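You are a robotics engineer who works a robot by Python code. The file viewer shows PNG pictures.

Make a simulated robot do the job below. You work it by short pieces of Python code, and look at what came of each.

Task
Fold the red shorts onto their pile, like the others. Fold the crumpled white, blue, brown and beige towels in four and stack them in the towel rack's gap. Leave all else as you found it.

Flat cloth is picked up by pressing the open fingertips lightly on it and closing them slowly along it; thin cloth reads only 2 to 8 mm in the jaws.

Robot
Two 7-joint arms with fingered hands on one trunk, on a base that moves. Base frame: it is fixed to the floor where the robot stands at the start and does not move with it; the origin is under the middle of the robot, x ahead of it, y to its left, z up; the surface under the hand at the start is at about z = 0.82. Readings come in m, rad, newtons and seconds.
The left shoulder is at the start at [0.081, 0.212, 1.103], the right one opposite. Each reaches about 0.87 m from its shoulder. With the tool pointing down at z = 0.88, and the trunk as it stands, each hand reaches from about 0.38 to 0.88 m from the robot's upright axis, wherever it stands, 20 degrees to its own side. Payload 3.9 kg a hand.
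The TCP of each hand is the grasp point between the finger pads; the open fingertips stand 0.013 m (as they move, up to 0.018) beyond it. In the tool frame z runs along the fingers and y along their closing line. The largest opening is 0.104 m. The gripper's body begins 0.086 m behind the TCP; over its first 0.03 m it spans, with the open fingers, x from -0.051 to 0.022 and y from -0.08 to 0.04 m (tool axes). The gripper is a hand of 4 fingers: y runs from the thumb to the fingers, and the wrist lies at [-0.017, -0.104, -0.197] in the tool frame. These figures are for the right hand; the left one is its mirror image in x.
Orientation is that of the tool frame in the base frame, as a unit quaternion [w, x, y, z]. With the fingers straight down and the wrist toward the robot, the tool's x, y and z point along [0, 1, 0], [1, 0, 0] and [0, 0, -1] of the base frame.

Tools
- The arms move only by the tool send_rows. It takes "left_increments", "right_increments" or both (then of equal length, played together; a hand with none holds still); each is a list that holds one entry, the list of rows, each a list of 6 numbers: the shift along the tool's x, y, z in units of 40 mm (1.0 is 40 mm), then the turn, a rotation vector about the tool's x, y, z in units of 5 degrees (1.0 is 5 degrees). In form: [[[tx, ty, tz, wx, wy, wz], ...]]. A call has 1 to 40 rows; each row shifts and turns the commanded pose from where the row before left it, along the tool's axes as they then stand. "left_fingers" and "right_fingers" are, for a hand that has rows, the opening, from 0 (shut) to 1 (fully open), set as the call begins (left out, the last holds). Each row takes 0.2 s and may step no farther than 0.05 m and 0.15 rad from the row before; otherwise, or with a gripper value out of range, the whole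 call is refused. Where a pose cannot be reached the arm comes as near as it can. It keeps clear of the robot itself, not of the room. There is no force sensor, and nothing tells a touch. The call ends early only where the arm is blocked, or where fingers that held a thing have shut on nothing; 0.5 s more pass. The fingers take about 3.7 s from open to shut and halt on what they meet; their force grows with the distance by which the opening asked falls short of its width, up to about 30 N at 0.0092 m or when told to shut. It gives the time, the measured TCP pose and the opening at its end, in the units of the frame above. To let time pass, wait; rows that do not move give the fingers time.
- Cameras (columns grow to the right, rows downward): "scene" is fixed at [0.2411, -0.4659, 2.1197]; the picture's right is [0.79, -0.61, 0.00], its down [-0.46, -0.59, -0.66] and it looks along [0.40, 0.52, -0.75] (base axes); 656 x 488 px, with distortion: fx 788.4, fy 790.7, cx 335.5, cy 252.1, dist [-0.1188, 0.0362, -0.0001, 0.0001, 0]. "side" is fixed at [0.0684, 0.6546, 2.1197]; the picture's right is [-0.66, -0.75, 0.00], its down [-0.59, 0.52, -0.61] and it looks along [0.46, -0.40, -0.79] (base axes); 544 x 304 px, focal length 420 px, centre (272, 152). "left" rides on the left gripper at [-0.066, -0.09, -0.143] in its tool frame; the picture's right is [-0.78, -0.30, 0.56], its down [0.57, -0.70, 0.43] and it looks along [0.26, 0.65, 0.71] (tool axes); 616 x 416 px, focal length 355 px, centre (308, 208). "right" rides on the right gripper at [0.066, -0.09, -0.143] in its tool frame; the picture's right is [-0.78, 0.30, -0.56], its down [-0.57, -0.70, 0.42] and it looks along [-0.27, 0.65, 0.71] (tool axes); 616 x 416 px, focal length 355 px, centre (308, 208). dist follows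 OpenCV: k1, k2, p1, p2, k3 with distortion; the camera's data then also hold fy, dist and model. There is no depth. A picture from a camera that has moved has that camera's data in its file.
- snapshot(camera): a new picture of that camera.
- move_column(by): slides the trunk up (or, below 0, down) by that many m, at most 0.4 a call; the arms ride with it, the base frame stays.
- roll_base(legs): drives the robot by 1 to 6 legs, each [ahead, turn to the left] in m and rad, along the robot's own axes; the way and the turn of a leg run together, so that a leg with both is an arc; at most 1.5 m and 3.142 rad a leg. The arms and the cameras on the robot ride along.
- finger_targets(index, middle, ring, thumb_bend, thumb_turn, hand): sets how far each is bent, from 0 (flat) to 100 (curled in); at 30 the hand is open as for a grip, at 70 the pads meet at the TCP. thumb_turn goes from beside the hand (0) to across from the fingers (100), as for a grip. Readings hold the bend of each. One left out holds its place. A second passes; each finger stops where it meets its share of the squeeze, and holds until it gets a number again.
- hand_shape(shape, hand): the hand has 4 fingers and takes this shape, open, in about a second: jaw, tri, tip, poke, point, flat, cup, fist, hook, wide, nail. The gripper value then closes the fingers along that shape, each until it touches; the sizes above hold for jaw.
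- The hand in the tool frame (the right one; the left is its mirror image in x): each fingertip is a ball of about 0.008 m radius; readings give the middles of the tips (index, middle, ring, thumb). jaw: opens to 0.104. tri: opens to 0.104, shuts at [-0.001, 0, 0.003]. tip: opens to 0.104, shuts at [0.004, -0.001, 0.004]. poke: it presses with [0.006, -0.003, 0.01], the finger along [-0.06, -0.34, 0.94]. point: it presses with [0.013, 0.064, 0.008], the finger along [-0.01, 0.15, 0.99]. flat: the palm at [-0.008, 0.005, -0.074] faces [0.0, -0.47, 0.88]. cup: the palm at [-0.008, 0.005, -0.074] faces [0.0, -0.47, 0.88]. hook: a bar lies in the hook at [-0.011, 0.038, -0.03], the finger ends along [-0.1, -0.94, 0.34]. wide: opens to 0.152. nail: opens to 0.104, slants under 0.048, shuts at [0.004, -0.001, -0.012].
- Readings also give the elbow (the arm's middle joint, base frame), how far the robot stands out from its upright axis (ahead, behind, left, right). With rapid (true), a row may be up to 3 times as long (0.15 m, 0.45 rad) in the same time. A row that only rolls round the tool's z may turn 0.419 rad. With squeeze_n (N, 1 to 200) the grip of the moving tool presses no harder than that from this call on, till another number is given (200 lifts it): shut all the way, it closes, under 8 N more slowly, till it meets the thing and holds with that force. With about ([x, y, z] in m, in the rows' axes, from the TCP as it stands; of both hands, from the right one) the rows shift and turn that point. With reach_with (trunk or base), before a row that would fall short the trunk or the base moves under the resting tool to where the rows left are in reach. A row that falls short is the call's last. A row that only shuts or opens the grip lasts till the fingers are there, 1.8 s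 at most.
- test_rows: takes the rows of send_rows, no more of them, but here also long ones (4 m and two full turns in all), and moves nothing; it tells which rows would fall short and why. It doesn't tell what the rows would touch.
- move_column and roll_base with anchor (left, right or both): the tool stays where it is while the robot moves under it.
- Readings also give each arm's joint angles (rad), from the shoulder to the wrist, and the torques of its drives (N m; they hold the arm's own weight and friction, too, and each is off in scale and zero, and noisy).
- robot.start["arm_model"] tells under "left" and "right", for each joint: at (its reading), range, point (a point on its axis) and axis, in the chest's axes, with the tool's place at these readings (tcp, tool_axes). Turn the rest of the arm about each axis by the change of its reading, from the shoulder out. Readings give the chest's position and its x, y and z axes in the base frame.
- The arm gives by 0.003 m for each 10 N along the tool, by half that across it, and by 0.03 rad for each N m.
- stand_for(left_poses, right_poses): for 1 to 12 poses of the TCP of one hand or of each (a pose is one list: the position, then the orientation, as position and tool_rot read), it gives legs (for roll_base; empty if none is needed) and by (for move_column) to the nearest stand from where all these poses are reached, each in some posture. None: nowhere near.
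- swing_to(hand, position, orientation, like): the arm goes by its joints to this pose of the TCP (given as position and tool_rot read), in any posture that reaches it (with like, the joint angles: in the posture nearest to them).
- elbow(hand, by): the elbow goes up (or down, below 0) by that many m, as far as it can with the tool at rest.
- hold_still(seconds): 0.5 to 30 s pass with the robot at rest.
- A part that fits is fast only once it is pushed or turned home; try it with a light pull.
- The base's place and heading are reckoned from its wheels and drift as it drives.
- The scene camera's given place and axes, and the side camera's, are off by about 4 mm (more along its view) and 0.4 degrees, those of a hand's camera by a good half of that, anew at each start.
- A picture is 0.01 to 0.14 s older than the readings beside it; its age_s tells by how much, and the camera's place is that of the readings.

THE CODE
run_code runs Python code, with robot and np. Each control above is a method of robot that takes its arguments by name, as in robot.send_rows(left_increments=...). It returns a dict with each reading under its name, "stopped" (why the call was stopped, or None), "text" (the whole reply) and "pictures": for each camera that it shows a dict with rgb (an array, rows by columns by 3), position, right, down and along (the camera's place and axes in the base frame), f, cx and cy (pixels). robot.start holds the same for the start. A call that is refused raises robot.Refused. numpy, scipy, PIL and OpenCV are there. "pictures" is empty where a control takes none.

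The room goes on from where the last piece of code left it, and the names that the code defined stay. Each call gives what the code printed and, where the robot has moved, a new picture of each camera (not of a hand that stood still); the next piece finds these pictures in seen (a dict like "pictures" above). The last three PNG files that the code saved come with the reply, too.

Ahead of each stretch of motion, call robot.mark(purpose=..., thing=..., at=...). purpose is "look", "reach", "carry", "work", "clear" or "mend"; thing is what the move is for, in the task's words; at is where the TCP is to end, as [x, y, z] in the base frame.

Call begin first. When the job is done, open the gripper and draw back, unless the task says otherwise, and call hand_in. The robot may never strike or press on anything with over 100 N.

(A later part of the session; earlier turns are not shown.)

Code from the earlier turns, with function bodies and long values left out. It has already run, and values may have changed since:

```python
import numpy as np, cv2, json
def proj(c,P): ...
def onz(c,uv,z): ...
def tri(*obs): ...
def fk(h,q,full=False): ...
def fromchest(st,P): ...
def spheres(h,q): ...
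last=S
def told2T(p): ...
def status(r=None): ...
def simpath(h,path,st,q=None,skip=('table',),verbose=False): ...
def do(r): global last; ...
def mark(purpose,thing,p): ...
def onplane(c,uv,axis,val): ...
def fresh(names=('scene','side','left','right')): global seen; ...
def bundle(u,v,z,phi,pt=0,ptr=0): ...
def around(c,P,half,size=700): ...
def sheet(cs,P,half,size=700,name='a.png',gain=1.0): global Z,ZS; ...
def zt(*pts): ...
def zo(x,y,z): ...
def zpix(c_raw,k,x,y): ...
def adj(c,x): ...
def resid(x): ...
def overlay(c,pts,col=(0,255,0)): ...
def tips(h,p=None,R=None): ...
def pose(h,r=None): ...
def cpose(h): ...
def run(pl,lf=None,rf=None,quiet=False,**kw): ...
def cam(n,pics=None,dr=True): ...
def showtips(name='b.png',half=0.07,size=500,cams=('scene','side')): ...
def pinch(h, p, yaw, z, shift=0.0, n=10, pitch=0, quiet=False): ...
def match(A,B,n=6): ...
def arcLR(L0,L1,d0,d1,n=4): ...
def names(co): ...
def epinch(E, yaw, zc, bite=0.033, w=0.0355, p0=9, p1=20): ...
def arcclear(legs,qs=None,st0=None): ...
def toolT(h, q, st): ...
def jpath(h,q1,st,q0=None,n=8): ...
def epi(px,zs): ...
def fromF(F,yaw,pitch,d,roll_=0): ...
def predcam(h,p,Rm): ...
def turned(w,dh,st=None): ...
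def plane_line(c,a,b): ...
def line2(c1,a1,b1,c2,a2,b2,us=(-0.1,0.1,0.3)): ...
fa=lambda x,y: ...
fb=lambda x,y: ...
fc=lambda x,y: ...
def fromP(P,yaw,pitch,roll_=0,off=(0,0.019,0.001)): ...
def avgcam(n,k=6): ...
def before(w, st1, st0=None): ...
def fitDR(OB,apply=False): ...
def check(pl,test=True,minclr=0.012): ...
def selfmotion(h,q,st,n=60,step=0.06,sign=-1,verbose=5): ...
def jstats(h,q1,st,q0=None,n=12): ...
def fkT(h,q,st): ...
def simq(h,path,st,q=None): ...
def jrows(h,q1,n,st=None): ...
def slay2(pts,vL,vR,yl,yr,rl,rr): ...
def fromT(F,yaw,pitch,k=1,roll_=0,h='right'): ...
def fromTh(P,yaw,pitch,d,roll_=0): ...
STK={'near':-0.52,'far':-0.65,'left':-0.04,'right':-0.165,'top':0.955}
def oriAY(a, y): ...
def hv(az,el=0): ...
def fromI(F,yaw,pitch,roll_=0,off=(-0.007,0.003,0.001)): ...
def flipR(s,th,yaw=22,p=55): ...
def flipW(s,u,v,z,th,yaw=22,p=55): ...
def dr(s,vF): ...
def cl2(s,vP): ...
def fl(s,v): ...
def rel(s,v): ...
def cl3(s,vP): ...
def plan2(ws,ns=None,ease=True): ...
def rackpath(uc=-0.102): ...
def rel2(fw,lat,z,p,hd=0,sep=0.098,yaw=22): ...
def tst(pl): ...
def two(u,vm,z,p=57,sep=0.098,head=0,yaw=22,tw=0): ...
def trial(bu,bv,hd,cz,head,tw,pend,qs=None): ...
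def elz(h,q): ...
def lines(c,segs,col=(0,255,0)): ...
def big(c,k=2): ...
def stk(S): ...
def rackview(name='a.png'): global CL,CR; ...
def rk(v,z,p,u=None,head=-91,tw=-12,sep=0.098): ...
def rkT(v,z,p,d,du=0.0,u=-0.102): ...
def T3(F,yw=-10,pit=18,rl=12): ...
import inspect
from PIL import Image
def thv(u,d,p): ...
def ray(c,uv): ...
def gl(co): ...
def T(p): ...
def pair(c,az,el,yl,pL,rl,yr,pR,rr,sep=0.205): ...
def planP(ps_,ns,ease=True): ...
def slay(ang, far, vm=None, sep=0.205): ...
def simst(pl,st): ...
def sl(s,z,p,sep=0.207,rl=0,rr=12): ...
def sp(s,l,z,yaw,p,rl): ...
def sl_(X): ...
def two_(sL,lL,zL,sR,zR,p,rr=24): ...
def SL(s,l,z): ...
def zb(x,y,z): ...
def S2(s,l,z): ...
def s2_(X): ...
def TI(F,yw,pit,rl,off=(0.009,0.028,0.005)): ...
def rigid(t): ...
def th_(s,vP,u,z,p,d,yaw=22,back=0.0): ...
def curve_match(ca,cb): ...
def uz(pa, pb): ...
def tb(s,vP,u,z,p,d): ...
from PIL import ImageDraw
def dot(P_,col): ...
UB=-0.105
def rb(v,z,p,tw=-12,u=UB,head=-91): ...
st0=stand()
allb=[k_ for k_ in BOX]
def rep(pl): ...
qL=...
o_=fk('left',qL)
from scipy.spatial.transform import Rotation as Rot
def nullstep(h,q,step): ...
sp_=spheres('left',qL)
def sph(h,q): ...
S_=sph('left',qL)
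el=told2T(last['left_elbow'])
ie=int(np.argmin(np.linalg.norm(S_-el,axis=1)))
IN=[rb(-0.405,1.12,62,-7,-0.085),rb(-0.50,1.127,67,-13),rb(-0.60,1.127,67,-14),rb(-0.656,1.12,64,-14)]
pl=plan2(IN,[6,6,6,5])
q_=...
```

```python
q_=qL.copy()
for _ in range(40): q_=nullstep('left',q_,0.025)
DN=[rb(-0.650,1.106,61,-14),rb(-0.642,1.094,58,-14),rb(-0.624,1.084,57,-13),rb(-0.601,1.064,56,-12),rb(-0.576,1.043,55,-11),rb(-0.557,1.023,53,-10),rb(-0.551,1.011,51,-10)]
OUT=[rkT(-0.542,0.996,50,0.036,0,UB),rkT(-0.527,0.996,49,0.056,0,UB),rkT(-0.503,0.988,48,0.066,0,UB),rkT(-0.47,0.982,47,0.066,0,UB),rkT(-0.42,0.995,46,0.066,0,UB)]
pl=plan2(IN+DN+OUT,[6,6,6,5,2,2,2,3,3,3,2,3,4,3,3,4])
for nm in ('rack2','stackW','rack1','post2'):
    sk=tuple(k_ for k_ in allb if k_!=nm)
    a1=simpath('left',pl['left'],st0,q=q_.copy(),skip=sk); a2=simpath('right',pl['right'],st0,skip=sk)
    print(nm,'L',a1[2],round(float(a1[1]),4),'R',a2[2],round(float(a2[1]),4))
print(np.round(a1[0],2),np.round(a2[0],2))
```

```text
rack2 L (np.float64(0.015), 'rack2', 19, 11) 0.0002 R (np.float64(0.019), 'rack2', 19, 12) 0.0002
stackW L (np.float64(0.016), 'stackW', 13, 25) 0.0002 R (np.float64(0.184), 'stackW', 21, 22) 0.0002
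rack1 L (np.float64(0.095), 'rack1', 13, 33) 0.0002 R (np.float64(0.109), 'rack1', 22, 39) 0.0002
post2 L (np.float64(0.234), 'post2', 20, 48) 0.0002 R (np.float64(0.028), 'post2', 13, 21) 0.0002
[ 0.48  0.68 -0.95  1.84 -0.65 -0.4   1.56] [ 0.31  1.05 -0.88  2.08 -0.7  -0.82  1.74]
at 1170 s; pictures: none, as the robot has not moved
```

```python
r=do(robot.elbow(hand='left',by=-0.125)); status()
pl=plan2(IN[:3],[6,6,6]); ok=check(pl)
if ok:
    r=run(pl)
    print({k:np.round(told2T(v),3) for k,v in last.items() if 'elbow' in k})
    fresh(); rackview()
```

```text
t 1171.7 stopped None stand [ -0.034   0.149 -88.003   1.247] out [0.55, 0.24, 0.48, 0.54]
  left [ 0.009 -0.364  1.097] ypr [-109.1   54.    -2.3] w 0.0 bend [68.0, 70.0, 72.0, 66.0, 100.0] q [ 0.16  0.73 -0.77  2.27 -0.7  -0.67  1.28] clr (np.float64(0.105), 'rack2', 19)
  right [-0.086 -0.367  1.1  ] ypr [-68.1  54.7   2.1] w 0.0 bend [69.0, 69.0, 72.0, 65.0, 100.0] q [ 0.26  1.1  -0.85  2.33 -0.83 -0.74  1.72] clr (np.float64(0.108), 'rack2', 19)
left 18 rows; max step 0.020 0.041 [ 0.66  0.15 -0.38  1.19 -0.86  0.22  1.19] err 0.0002 clr 0.015 ('rack2', 19, 11)
right 18 rows; max step 0.020 0.043 [ 0.63  0.78 -0.77  1.52 -1.09 -0.63  2.  ] err 0.0002 clr 0.019 ('rack2', 19, 12)
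arm gap 0.043 12 [21, 21]
every row is in reach
t 1176.1 stopped None
  left [-0.058 -0.601  1.126] err [-0.5  0.3 -0.9] ypr [-138.7   64.4   13.3] w 0.0 bend [68, 70, 72, 66] q [ 0.7  0.2 -0.4  1.2 -0.8  0.2  1.1] clr 0.014 rack2
  right [-0.152 -0.599  1.127] err [ 0.4 -0.   0.1] ypr [-79.7  66.9  -3.4] w 0.0 bend [69, 68, 72, 66] q [ 0.6  0.8 -0.8  1.5 -1.1 -0.6  2. ] clr 0.018 rack2
{'left_elbow': array([ 0.211, -0.126,  1.042]), 'right_elbow': array([-0.417, -0.119,  1.09 ])}
at 1177 s; pictures: scene, right, left, side, a.png
```

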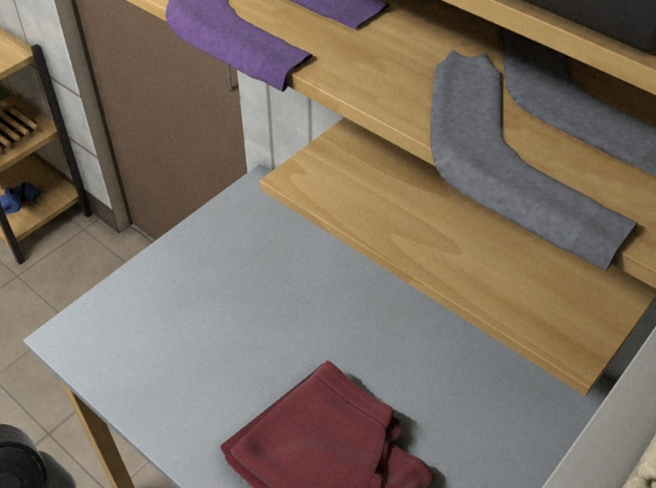

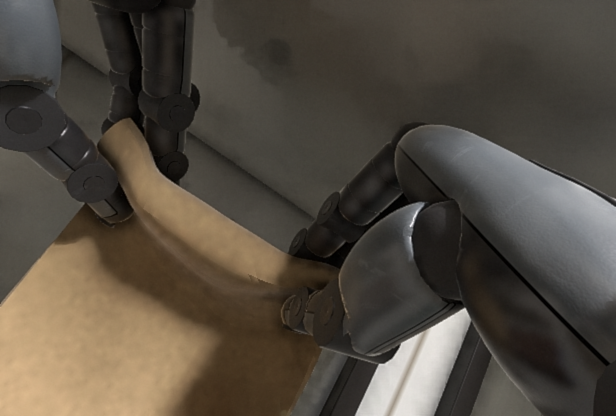

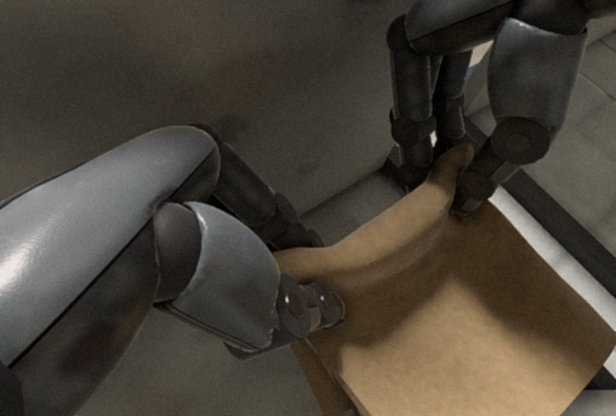

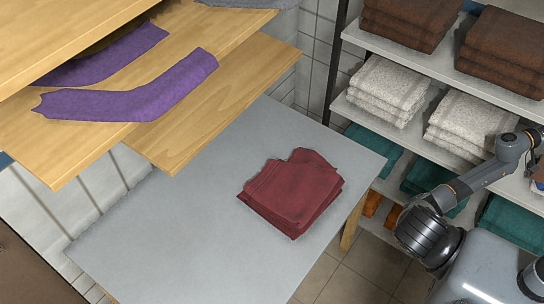

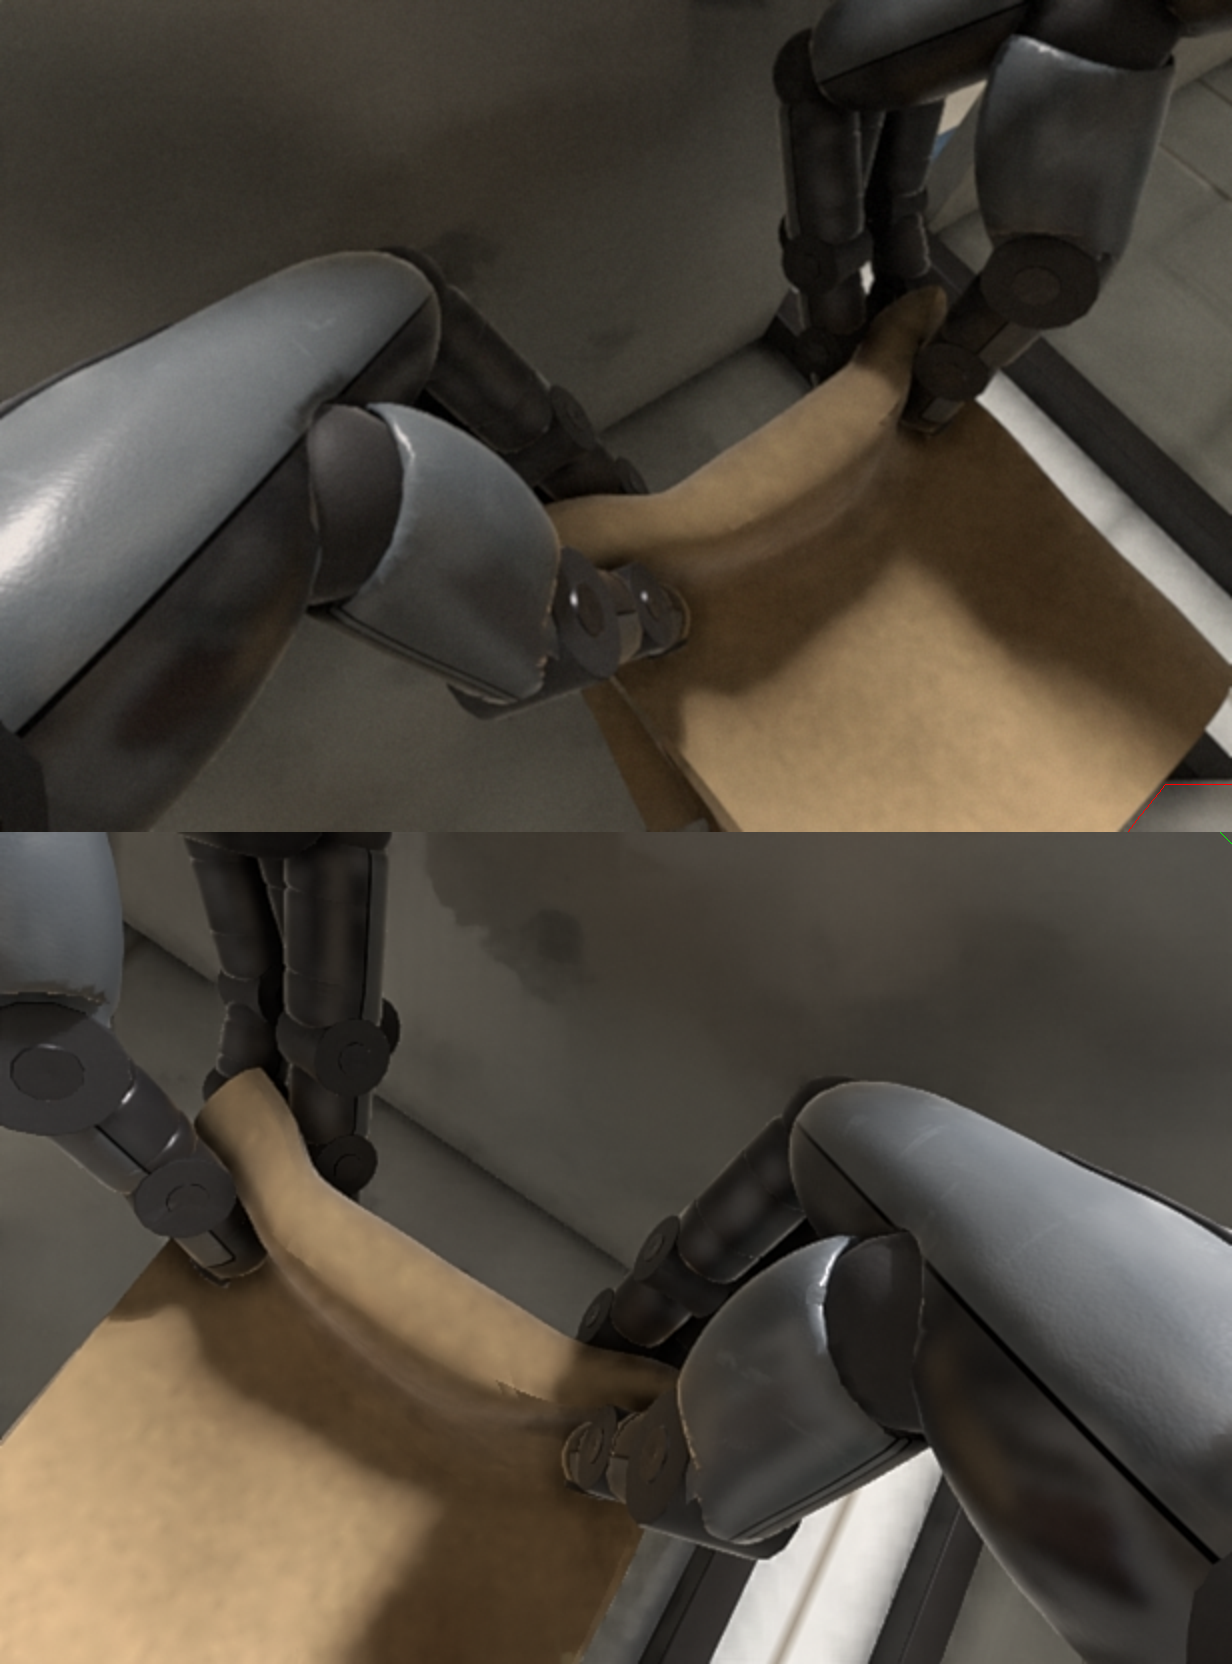

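```python
def sideview(name='a.png',box=(470,120,544,220),k_=10):
    c_=avgcam('side',8)
    im=Image.fromarray(np.clip(c_['rgb'][box[1]:box[3],box[0]:box[2]]*1.3,0,255).astype(np.uint8)).resize(((box[2]-box[0])*k_,(box[3]-box[1])*k_),Image.BICUBIC); d_=ImageDraw.Draw(im)
    def dot(P_,col):
        x_,y_=np.array(proj(c_,P_)).ravel(); x_=(x_+0.5-box[0])*k_; y_=(y_+0.5-box[1])*k_; d_.ellipse([x_-5,y_-5,x_+5,y_+5],outline=col,width=2)
    for P_ in tips('left'): dot(P_,'red')
    for P_ in [(STK['left'],STK['near'],0.975),(STK['left'],STK['far'],0.96),(STK['left'],STK['near'],0.89)]: dot(np.array(P_),'lime')
    im.save(name)
sideview()
cl_=avgcam('left',6)
Image.fromarray(np.clip(cl_['rgb'][250:416,400:616]*1.8,0,255).astype(np.uint8)).resize((1080,830),Image.BICUBIC).save('b.png')
for z_ in (0.99,1.0,1.01): print(z_,onz(cl_,(615,345),z_),onz(cl_,(560,414),z_))
print(onz(cl_,(600,400),0.96),onz(cl_,(615,415),0.96),onz(cl_,(615,415),0.887))
```

```text
0.99 [-0.206 -0.64   0.99 ] [-0.142 -0.64   0.99 ]
1.0 [-0.188 -0.621  1.   ] [-0.13 -0.62  1.  ]
1.01 [-0.17  -0.601  1.01 ] [-0.117 -0.601  1.01 ]
[-0.195 -0.674  0.96 ] [-0.181 -0.655  0.96 ] [-0.272 -0.776  0.887]
at 1177 s; pictures: a.png, b.png
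```

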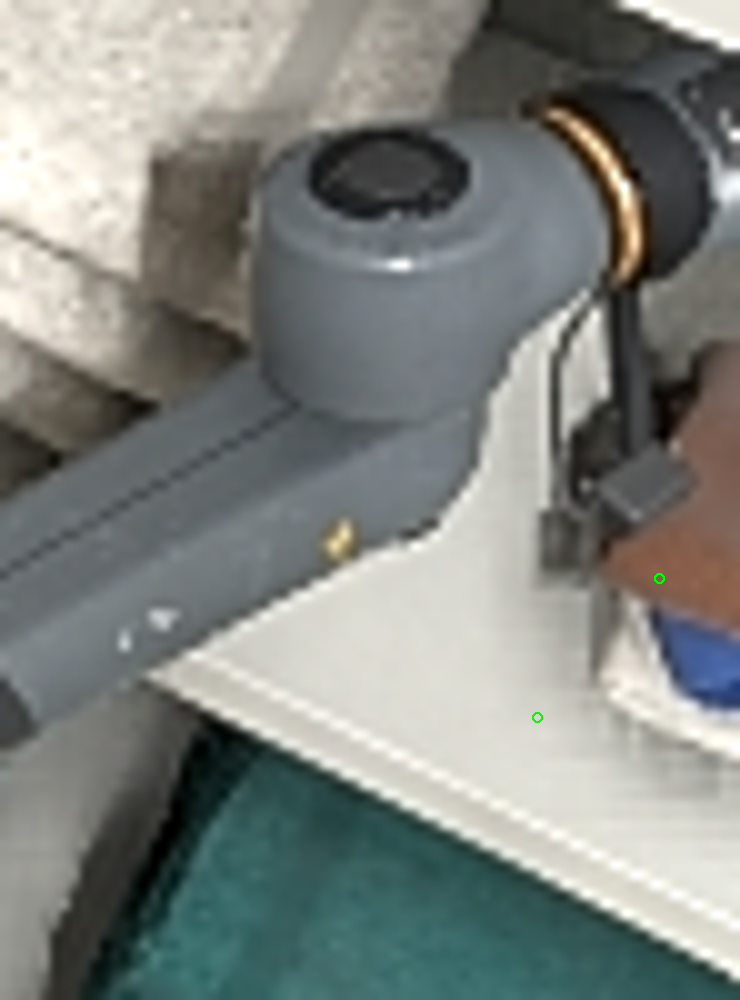

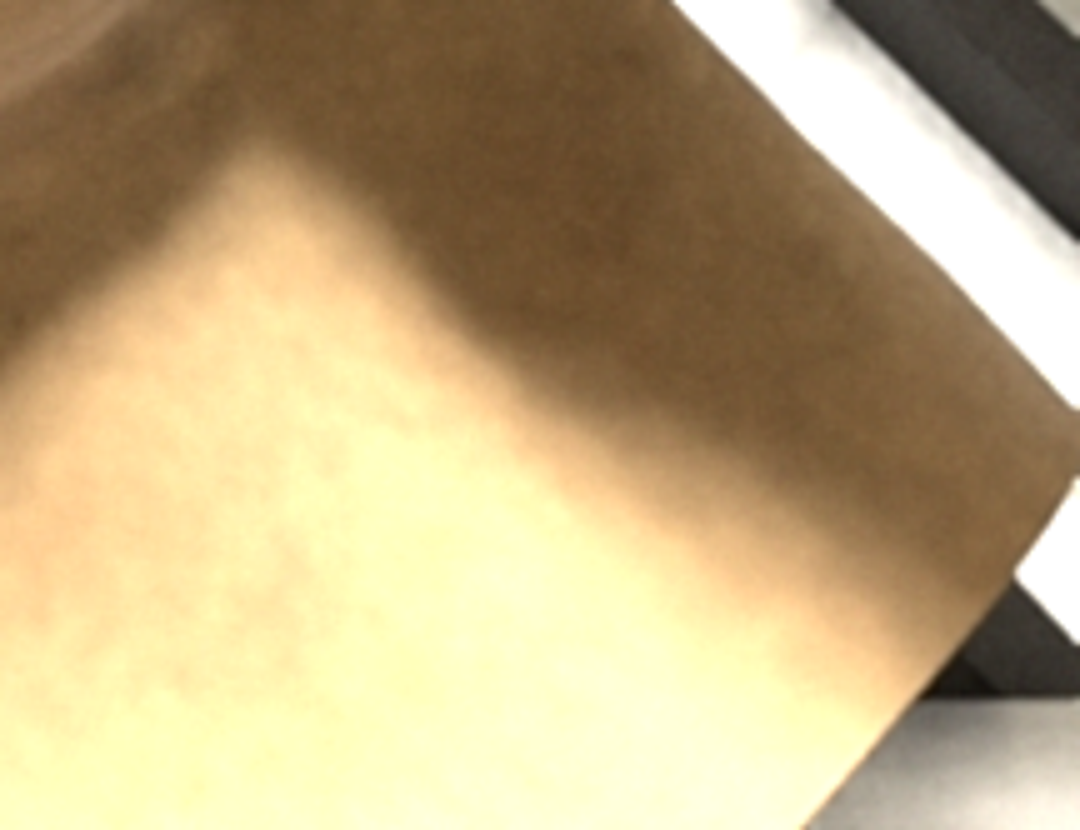

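```python
DN1=[rb(-0.658,1.115,63,-14),rb(-0.658,1.092,59,-14),rb(-0.650,1.082,57,-14),rb(-0.629,1.080,56,-13),rb(-0.605,1.070,56,-12)]
pl=plan2(DN1,[5,3,2,3,3]); ok=check(pl)
if ok:
    r=run(pl)
    fresh(); rackview(); sideview('b.png')
```

```text
left 16 rows; max step 0.016 0.025 [ 0.68  0.25 -0.56  1.15 -0.77  0.08  1.35] err 0.0002 clr 0.008 ('stackW', 13, 8)
right 16 rows; max step 0.016 0.025 [ 0.62  0.78 -0.82  1.5  -0.87 -0.56  1.88] err 0.0002 clr 0.02 ('rack2', 19, 0)
arm gap 0.043 10 [21, 21]
every row is in reach
CLEARANCE left (np.float64(0.008), 'stackW', 13, 8)
at 1177 s; pictures: scene, side
```

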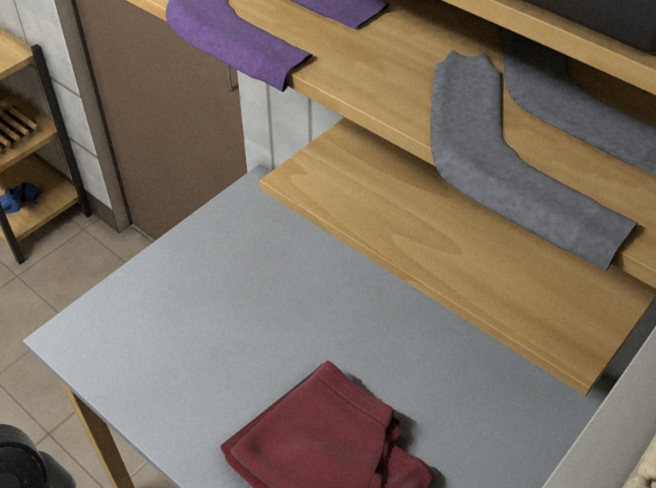

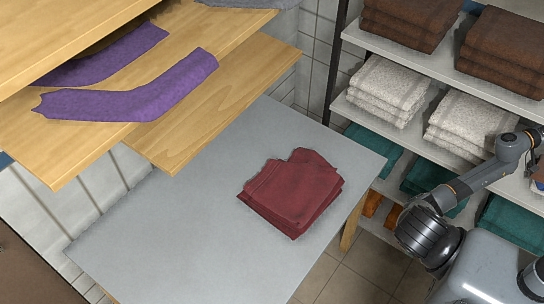

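```python
DN1=[rb(-0.659,1.115,61,-12),rb(-0.661,1.092,54,-11),rb(-0.652,1.082,52,-10),rb(-0.630,1.080,53,-10),rb(-0.605,1.070,54,-10)]
pl=plan2(DN1,[5,3,2,3,3]); rep(pl); ok=check(pl)
```

```text
left [ 0.71  0.3  -0.63  1.18 -0.75 -0.01  1.44] err 0.0002 clr (np.float64(0.016), 'rack2', 19, 0) post (np.float64(0.244), 'post2', 20, 0) W (np.float64(0.018), 'stackW', 13, 7)
   right [ 0.65  0.82 -0.85  1.51 -0.8  -0.52  1.88] err 0.0002 clr (np.float64(0.019), 'rack2', 19, 0) post (np.float64(0.022), 'post2', 13, 4) W (np.float64(0.191), 'stackW', 21, 2)
left 16 rows; max step 0.016 0.048 [ 0.71  0.3  -0.63  1.18 -0.75 -0.01  1.44] err 0.0002 clr 0.016 ('rack2', 19, 0)
right 16 rows; max step 0.016 0.047 [ 0.65  0.82 -0.85  1.51 -0.8  -0.52  1.88] err 0.0002 clr 0.019 ('rack2', 19, 0)
arm gap 0.043 1 [21, 21]
every row is in reach
at 1177 s; pictures: scene, side
```

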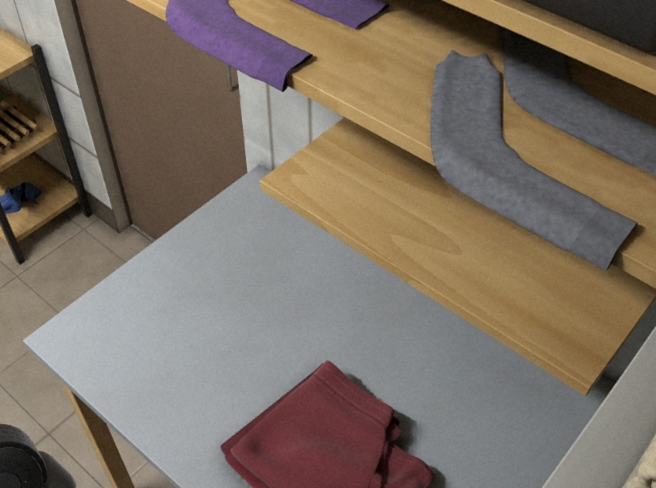

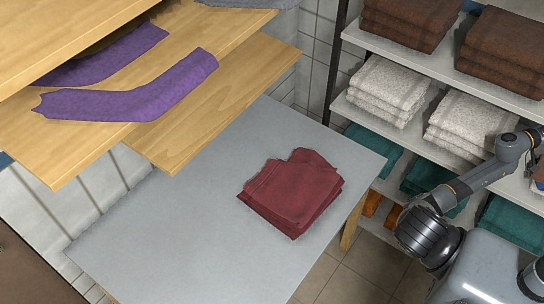

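```python
r=run(pl)
fresh(); rackview(); sideview('b.png')
```

```text
t 1180.7 stopped None
  left [-0.058 -0.604  1.069] err [-0.3  1.5 -0.5] ypr [-120.4   54.3   -3.2] w 0.0 bend [68, 70, 72, 66] q [ 0.7  0.3 -0.6  1.2 -0.7  0.   1.4] clr 0.045 stackW
  right [-0.152 -0.605  1.071] err [ 0.5 -0.5  1.2] ypr [-80.3  54.2   1.6] w 0.0 bend [69, 68, 72, 66] q [ 0.7  0.8 -0.9  1.5 -0.8 -0.5  1.9] clr 0.052 post2
at 1181 s; pictures: scene, right, left, side, a.png, b.png
```

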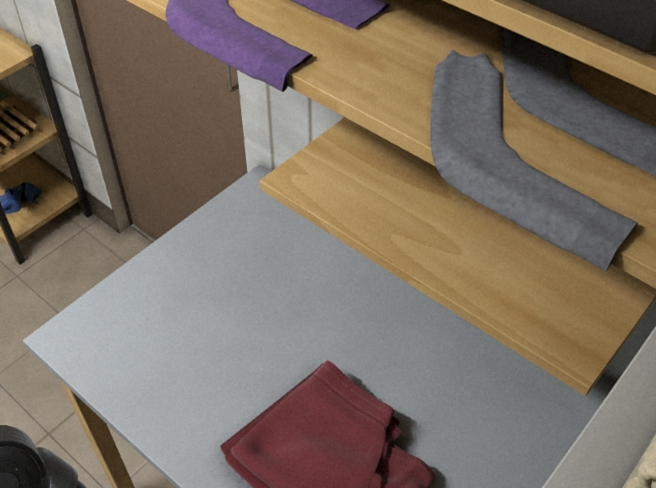

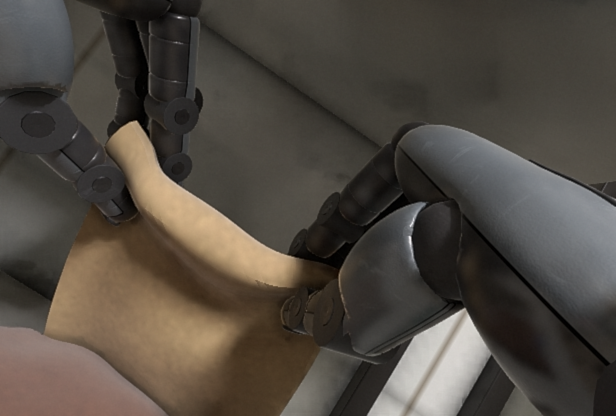

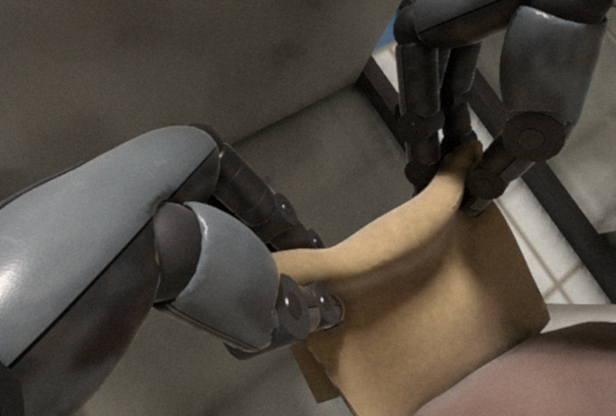

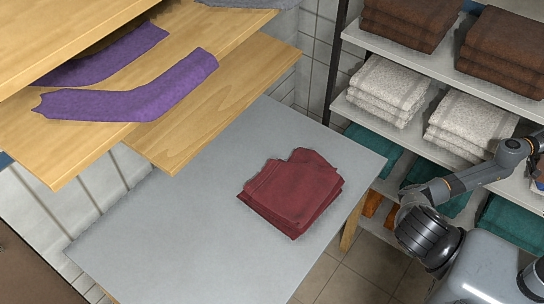

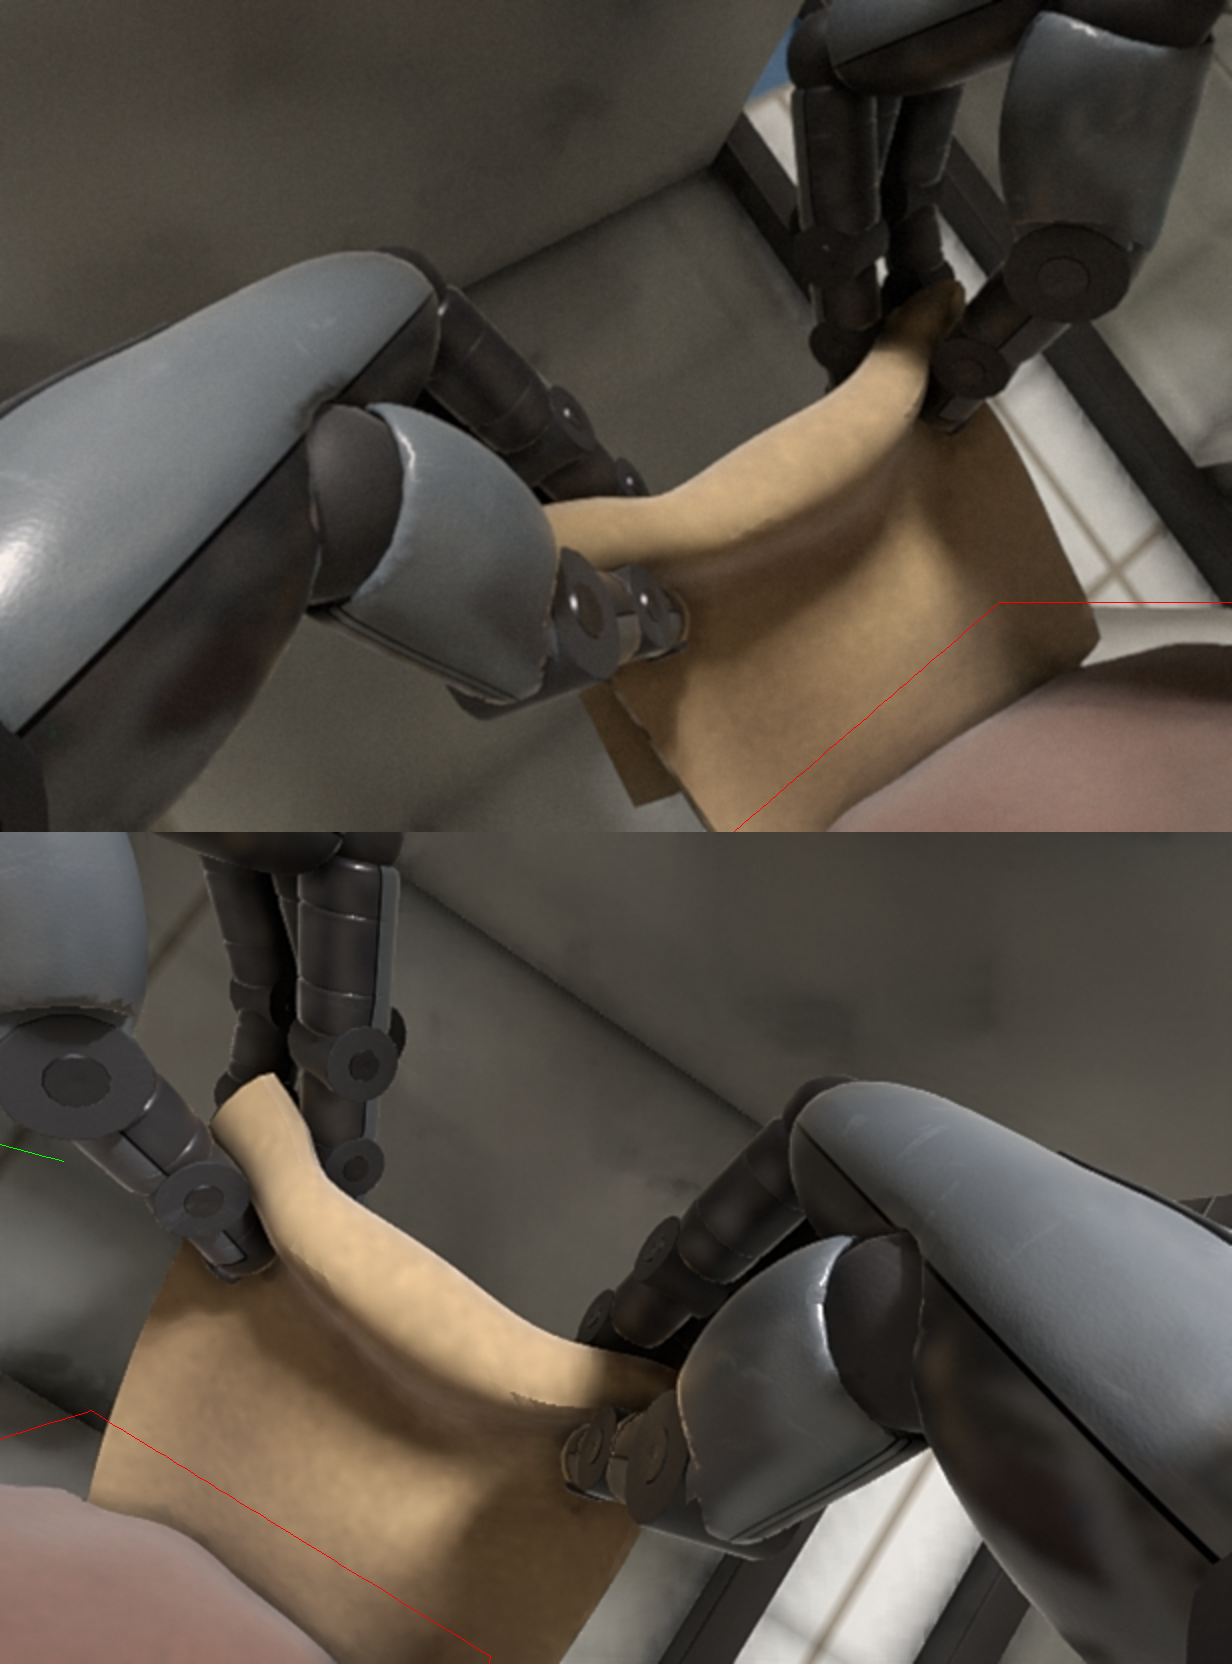

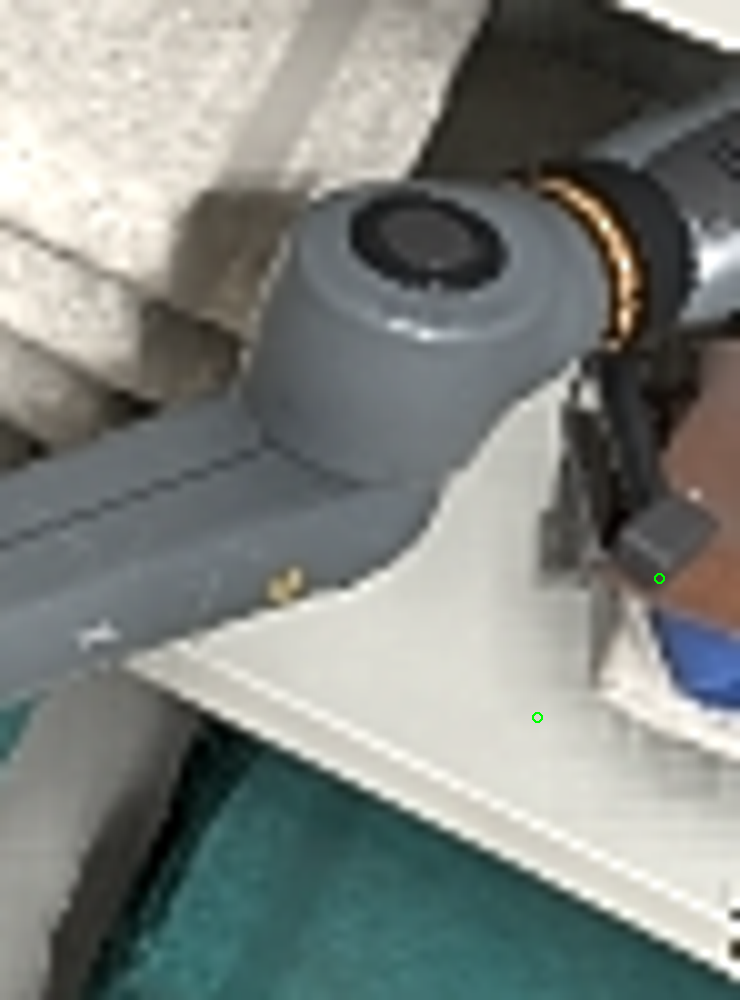

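```python
cL=avgcam('left',4); cR=avgcam('right',4)
for u_ in (-0.17,-0.178): print('L1 right corner',onplane(cL,(549,318.5),0,u_))
for u_ in (-0.03,-0.038): print('L1 left at crest',onplane(cR,(45,335.5),0,u_),'L4 left corner',onplane(cL,(317.5,403),0,u_))
for v_ in (-0.60,-0.62,-0.64,-0.66): print(v_,'crest',onplane(cL,(475,371),1,v_),onplane(cR,(110,370),1,v_))
print(cL['position'],cR['position'])
```

```text
L1 right corner [-0.17  -0.616  0.971]
L1 right corner [-0.178 -0.627  0.965]
L1 left at crest [-0.03  -0.731  0.917] L4 left corner [-0.03  -0.608  1.02 ]
L1 left at crest [-0.038 -0.704  0.932] L4 left corner [-0.038 -0.784  0.96 ]
-0.6 crest [-0.103 -0.6    0.987] [-0.101 -0.6    0.99 ]
-0.62 crest [-0.112 -0.62   0.976] [-0.099 -0.62   0.979]
-0.64 crest [-0.122 -0.64   0.965] [-0.096 -0.64   0.969]
-0.66 crest [-0.131 -0.66   0.954] [-0.094 -0.66   0.958]
[-0.022 -0.427  1.082] [-0.12  -0.427  1.083]
at 1181 s; pictures: none, as the robot has not moved
```

```python
DN2=[rb(-0.580,1.051,54,-8,-0.103),rb(-0.561,1.028,53,-6,-0.102),rb(-0.551,1.012,51,-5,-0.101)]
pl=plan2(DN2,[4,3,3]); ok=check(pl)
if ok:
    r=run(pl)
    fresh(); rackview(); sideview('b.png')
```

```text
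left 10 rows; max step 0.011 0.016 [ 0.5   0.3  -0.66  1.38 -0.81 -0.17  1.4 ] err 0.0002 clr 0.056 ('stackW', 13, 0)
right 10 rows; max step 0.011 0.016 [ 0.48  0.87 -0.83  1.6  -0.97 -0.45  2.02] err 0.0002 clr 0.053 ('post2', 13, 0)
arm gap 0.043 7 [21, 21]
every row is in reach
t 1183.6 stopped None
  left [-0.053 -0.551  1.012] err [ 0.1  0.3 -0.5] ypr [-114.7   51.5   -4.4] w 0.0 bend [69, 70, 72, 66] q [ 0.5  0.3 -0.7  1.3 -0.8 -0.2  1.5] clr 0.054 stackW
  right [-0.147 -0.551  1.012] err [ 1.3 -0.7  0.4] ypr [-76.4  51.4   2.9] w 0.0 bend [69, 68, 72, 66] q [ 0.5  0.9 -0.8  1.6 -1.  -0.5  2. ] clr 0.067 post2
at 1184 s; pictures: scene, right, left, side, a.png, b.png
```

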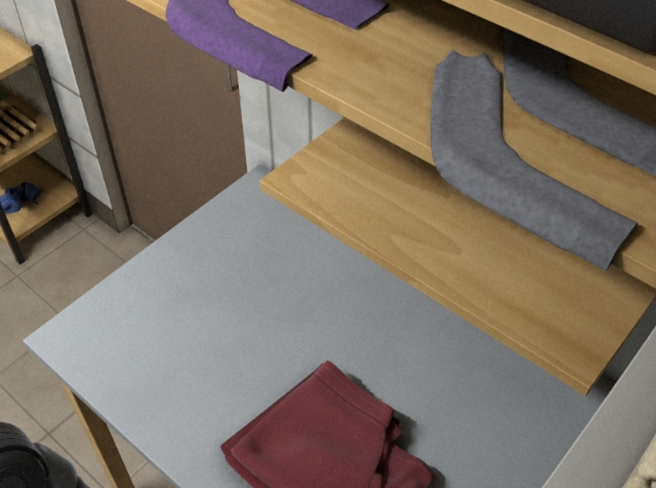

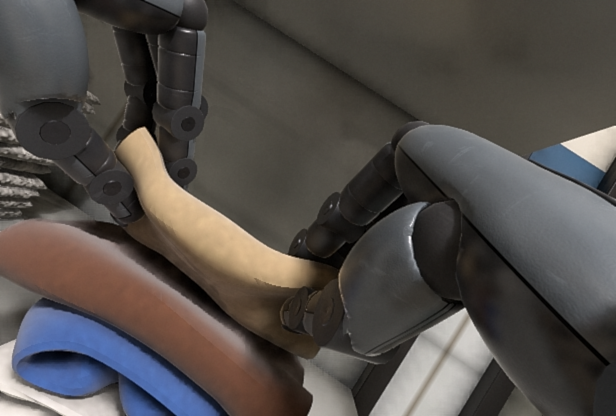

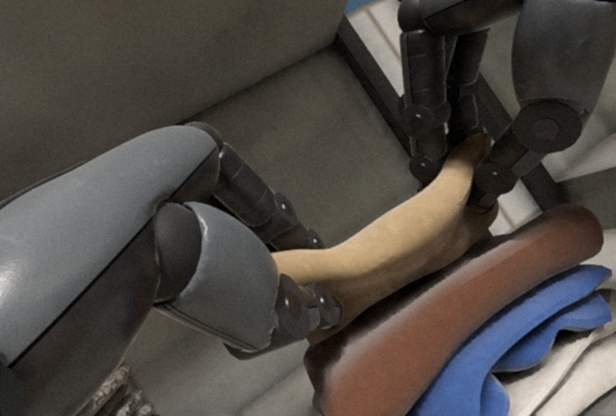

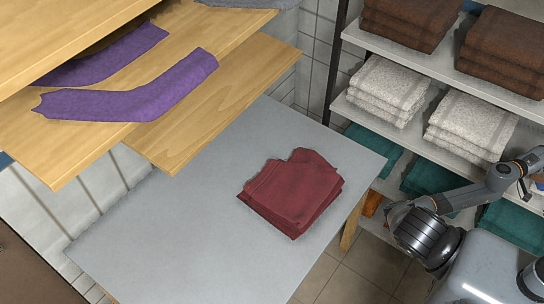

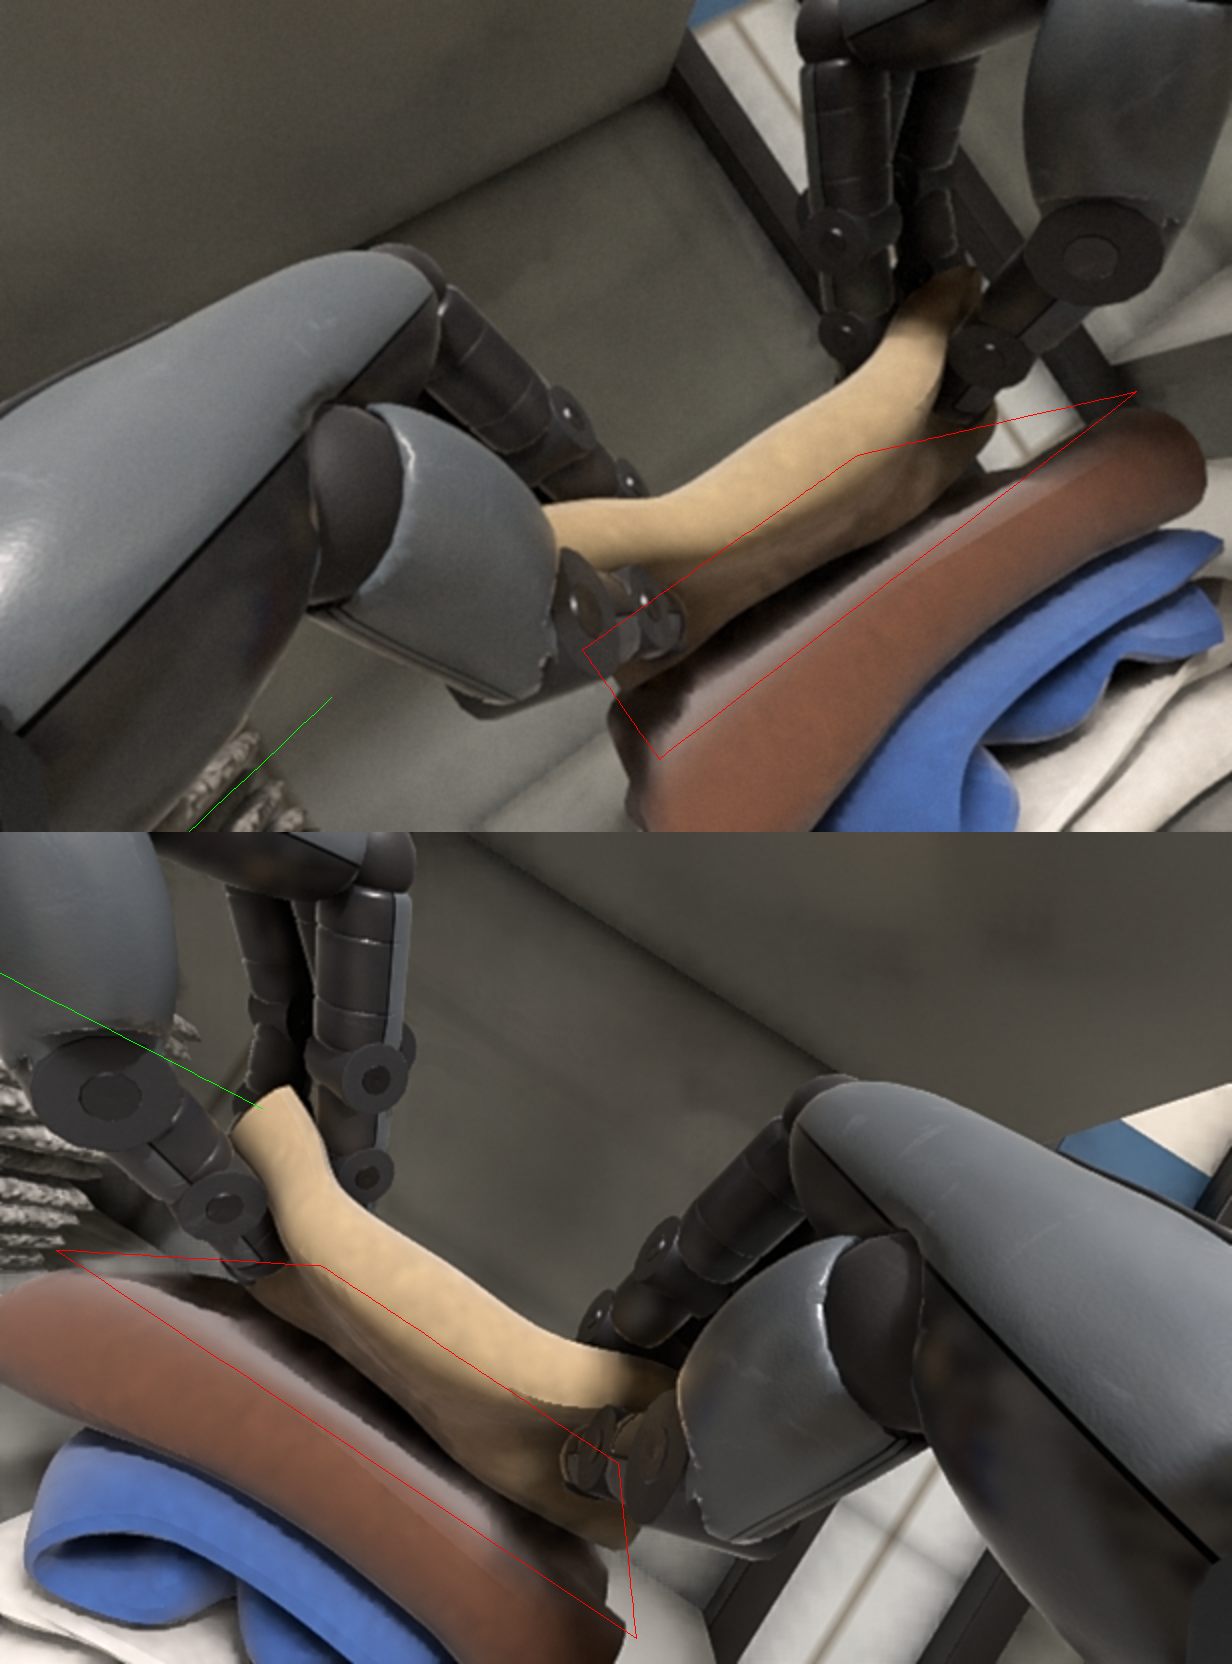

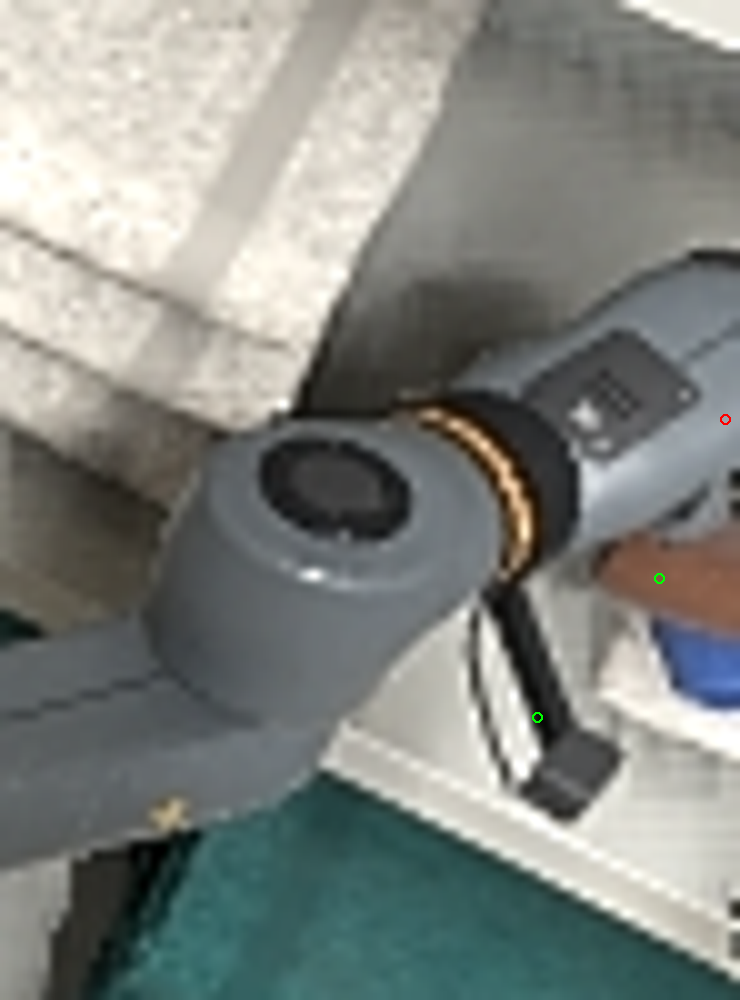

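```python
cL=avgcam('left',4); cR=avgcam('right',4)
def tLR(pl_,pr_): return tri((cL,(pl_[0]/2,pl_[1]/2)),(cR,(pr_[0]/2,(pr_[1]-832)/2)))
print('brown near R',tLR((1200,460),(622,1640)))
print('blue notch',tLR((985,745),(238,1598)))
print('beige L corner',[onplane(cR,(130,136),0,u_) for u_ in (-0.03,-0.035,-0.04)],'R corner',[onplane(cL,(485,136),0,u_) for u_ in (-0.165,-0.17)])
cS_=avgcam('side',4)
print('brown near L',tri((cR,(0,245)),(cS_,(470+60.0-0.5,120+57.0-0.5))))
print('white near L',tri((cR,(5,350)),(cS_,(470+60.0-0.5,120+68.5-0.5))))
print(tips('left')[3],tips('right')[3])
```

```text
brown near R (array([-0.173, -0.513,  0.969]), array([0.009, 0.009]))
blue notch (array([-0.103, -0.54 ,  0.927]), array([0.001, 0.001]))
beige L corner [array([-0.03 , -0.561,  1.024]), array([-0.035, -0.552,  1.024]), array([-0.04 , -0.543,  1.025])] R corner [array([-0.165, -0.528,  1.024]), array([-0.17 , -0.534,  1.023])]
brown near L (array([-0.023, -0.536,  0.951]), array([0.001, 0.001]))
white near L (array([-0.048, -0.539,  0.906]), array([0.006, 0.006]))
[-0.051 -0.544  0.996] [-0.152 -0.545  0.999]
at 1184 s; pictures: none, as the robot has not moved
```

```python
OUT=[rkT(-0.542,0.996,50,0.036,0,-0.101),rkT(-0.527,0.995,49,0.056,0,-0.101),rkT(-0.507,0.988,48,0.066,0,-0.101),rkT(-0.48,0.983,47,0.066,0,-0.101),rkT(-0.435,0.998,43,0.066,0,-0.101)]
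pl=plan2(OUT,[3,4,3,3,4],ease=False); ok=check(pl)
if ok:
    mark('clear','beige towel',OUT[-1]['right'][:3])
    r=run(pl,lf=0.48,rf=0.33)
    fresh(); rackview(); sideview('b.png')
```

```text
left 17 rows; max step 0.012 0.042 [ 0.57  0.72 -1.    1.82 -0.53 -0.42  1.57] err 0.0002 clr 0.05 ('stackW', 17, 2)
right 17 rows; max step 0.012 0.043 [ 0.4   1.05 -0.92  2.06 -0.57 -0.83  1.69] err 0.0001 clr 0.07 ('post2', 17, 0)
arm gap 0.04 9 [21, 21]
every row is in reach
t 1188.0 stopped None
  left [-0.058 -0.454  1.023] err [ 0.1  1.  -0. ] ypr [-115.4   44.7  -10.8] w 0.0503 bend [51, 51, 51, 50] q [ 0.6  0.7 -1.   1.8 -0.5 -0.4  1.6] clr 0.107 rack2
  right [-0.15  -0.458  1.023] err [0.6 0.  0.9] ypr [-82.5  43.4   3.1] w 0.0511 bend [51, 50, 51, 51] q [ 0.4  1.1 -0.9  2.1 -0.6 -0.8  1.7] clr 0.095 post2
at 1188 s; pictures: scene, right, left, side, a.png, b.png
```

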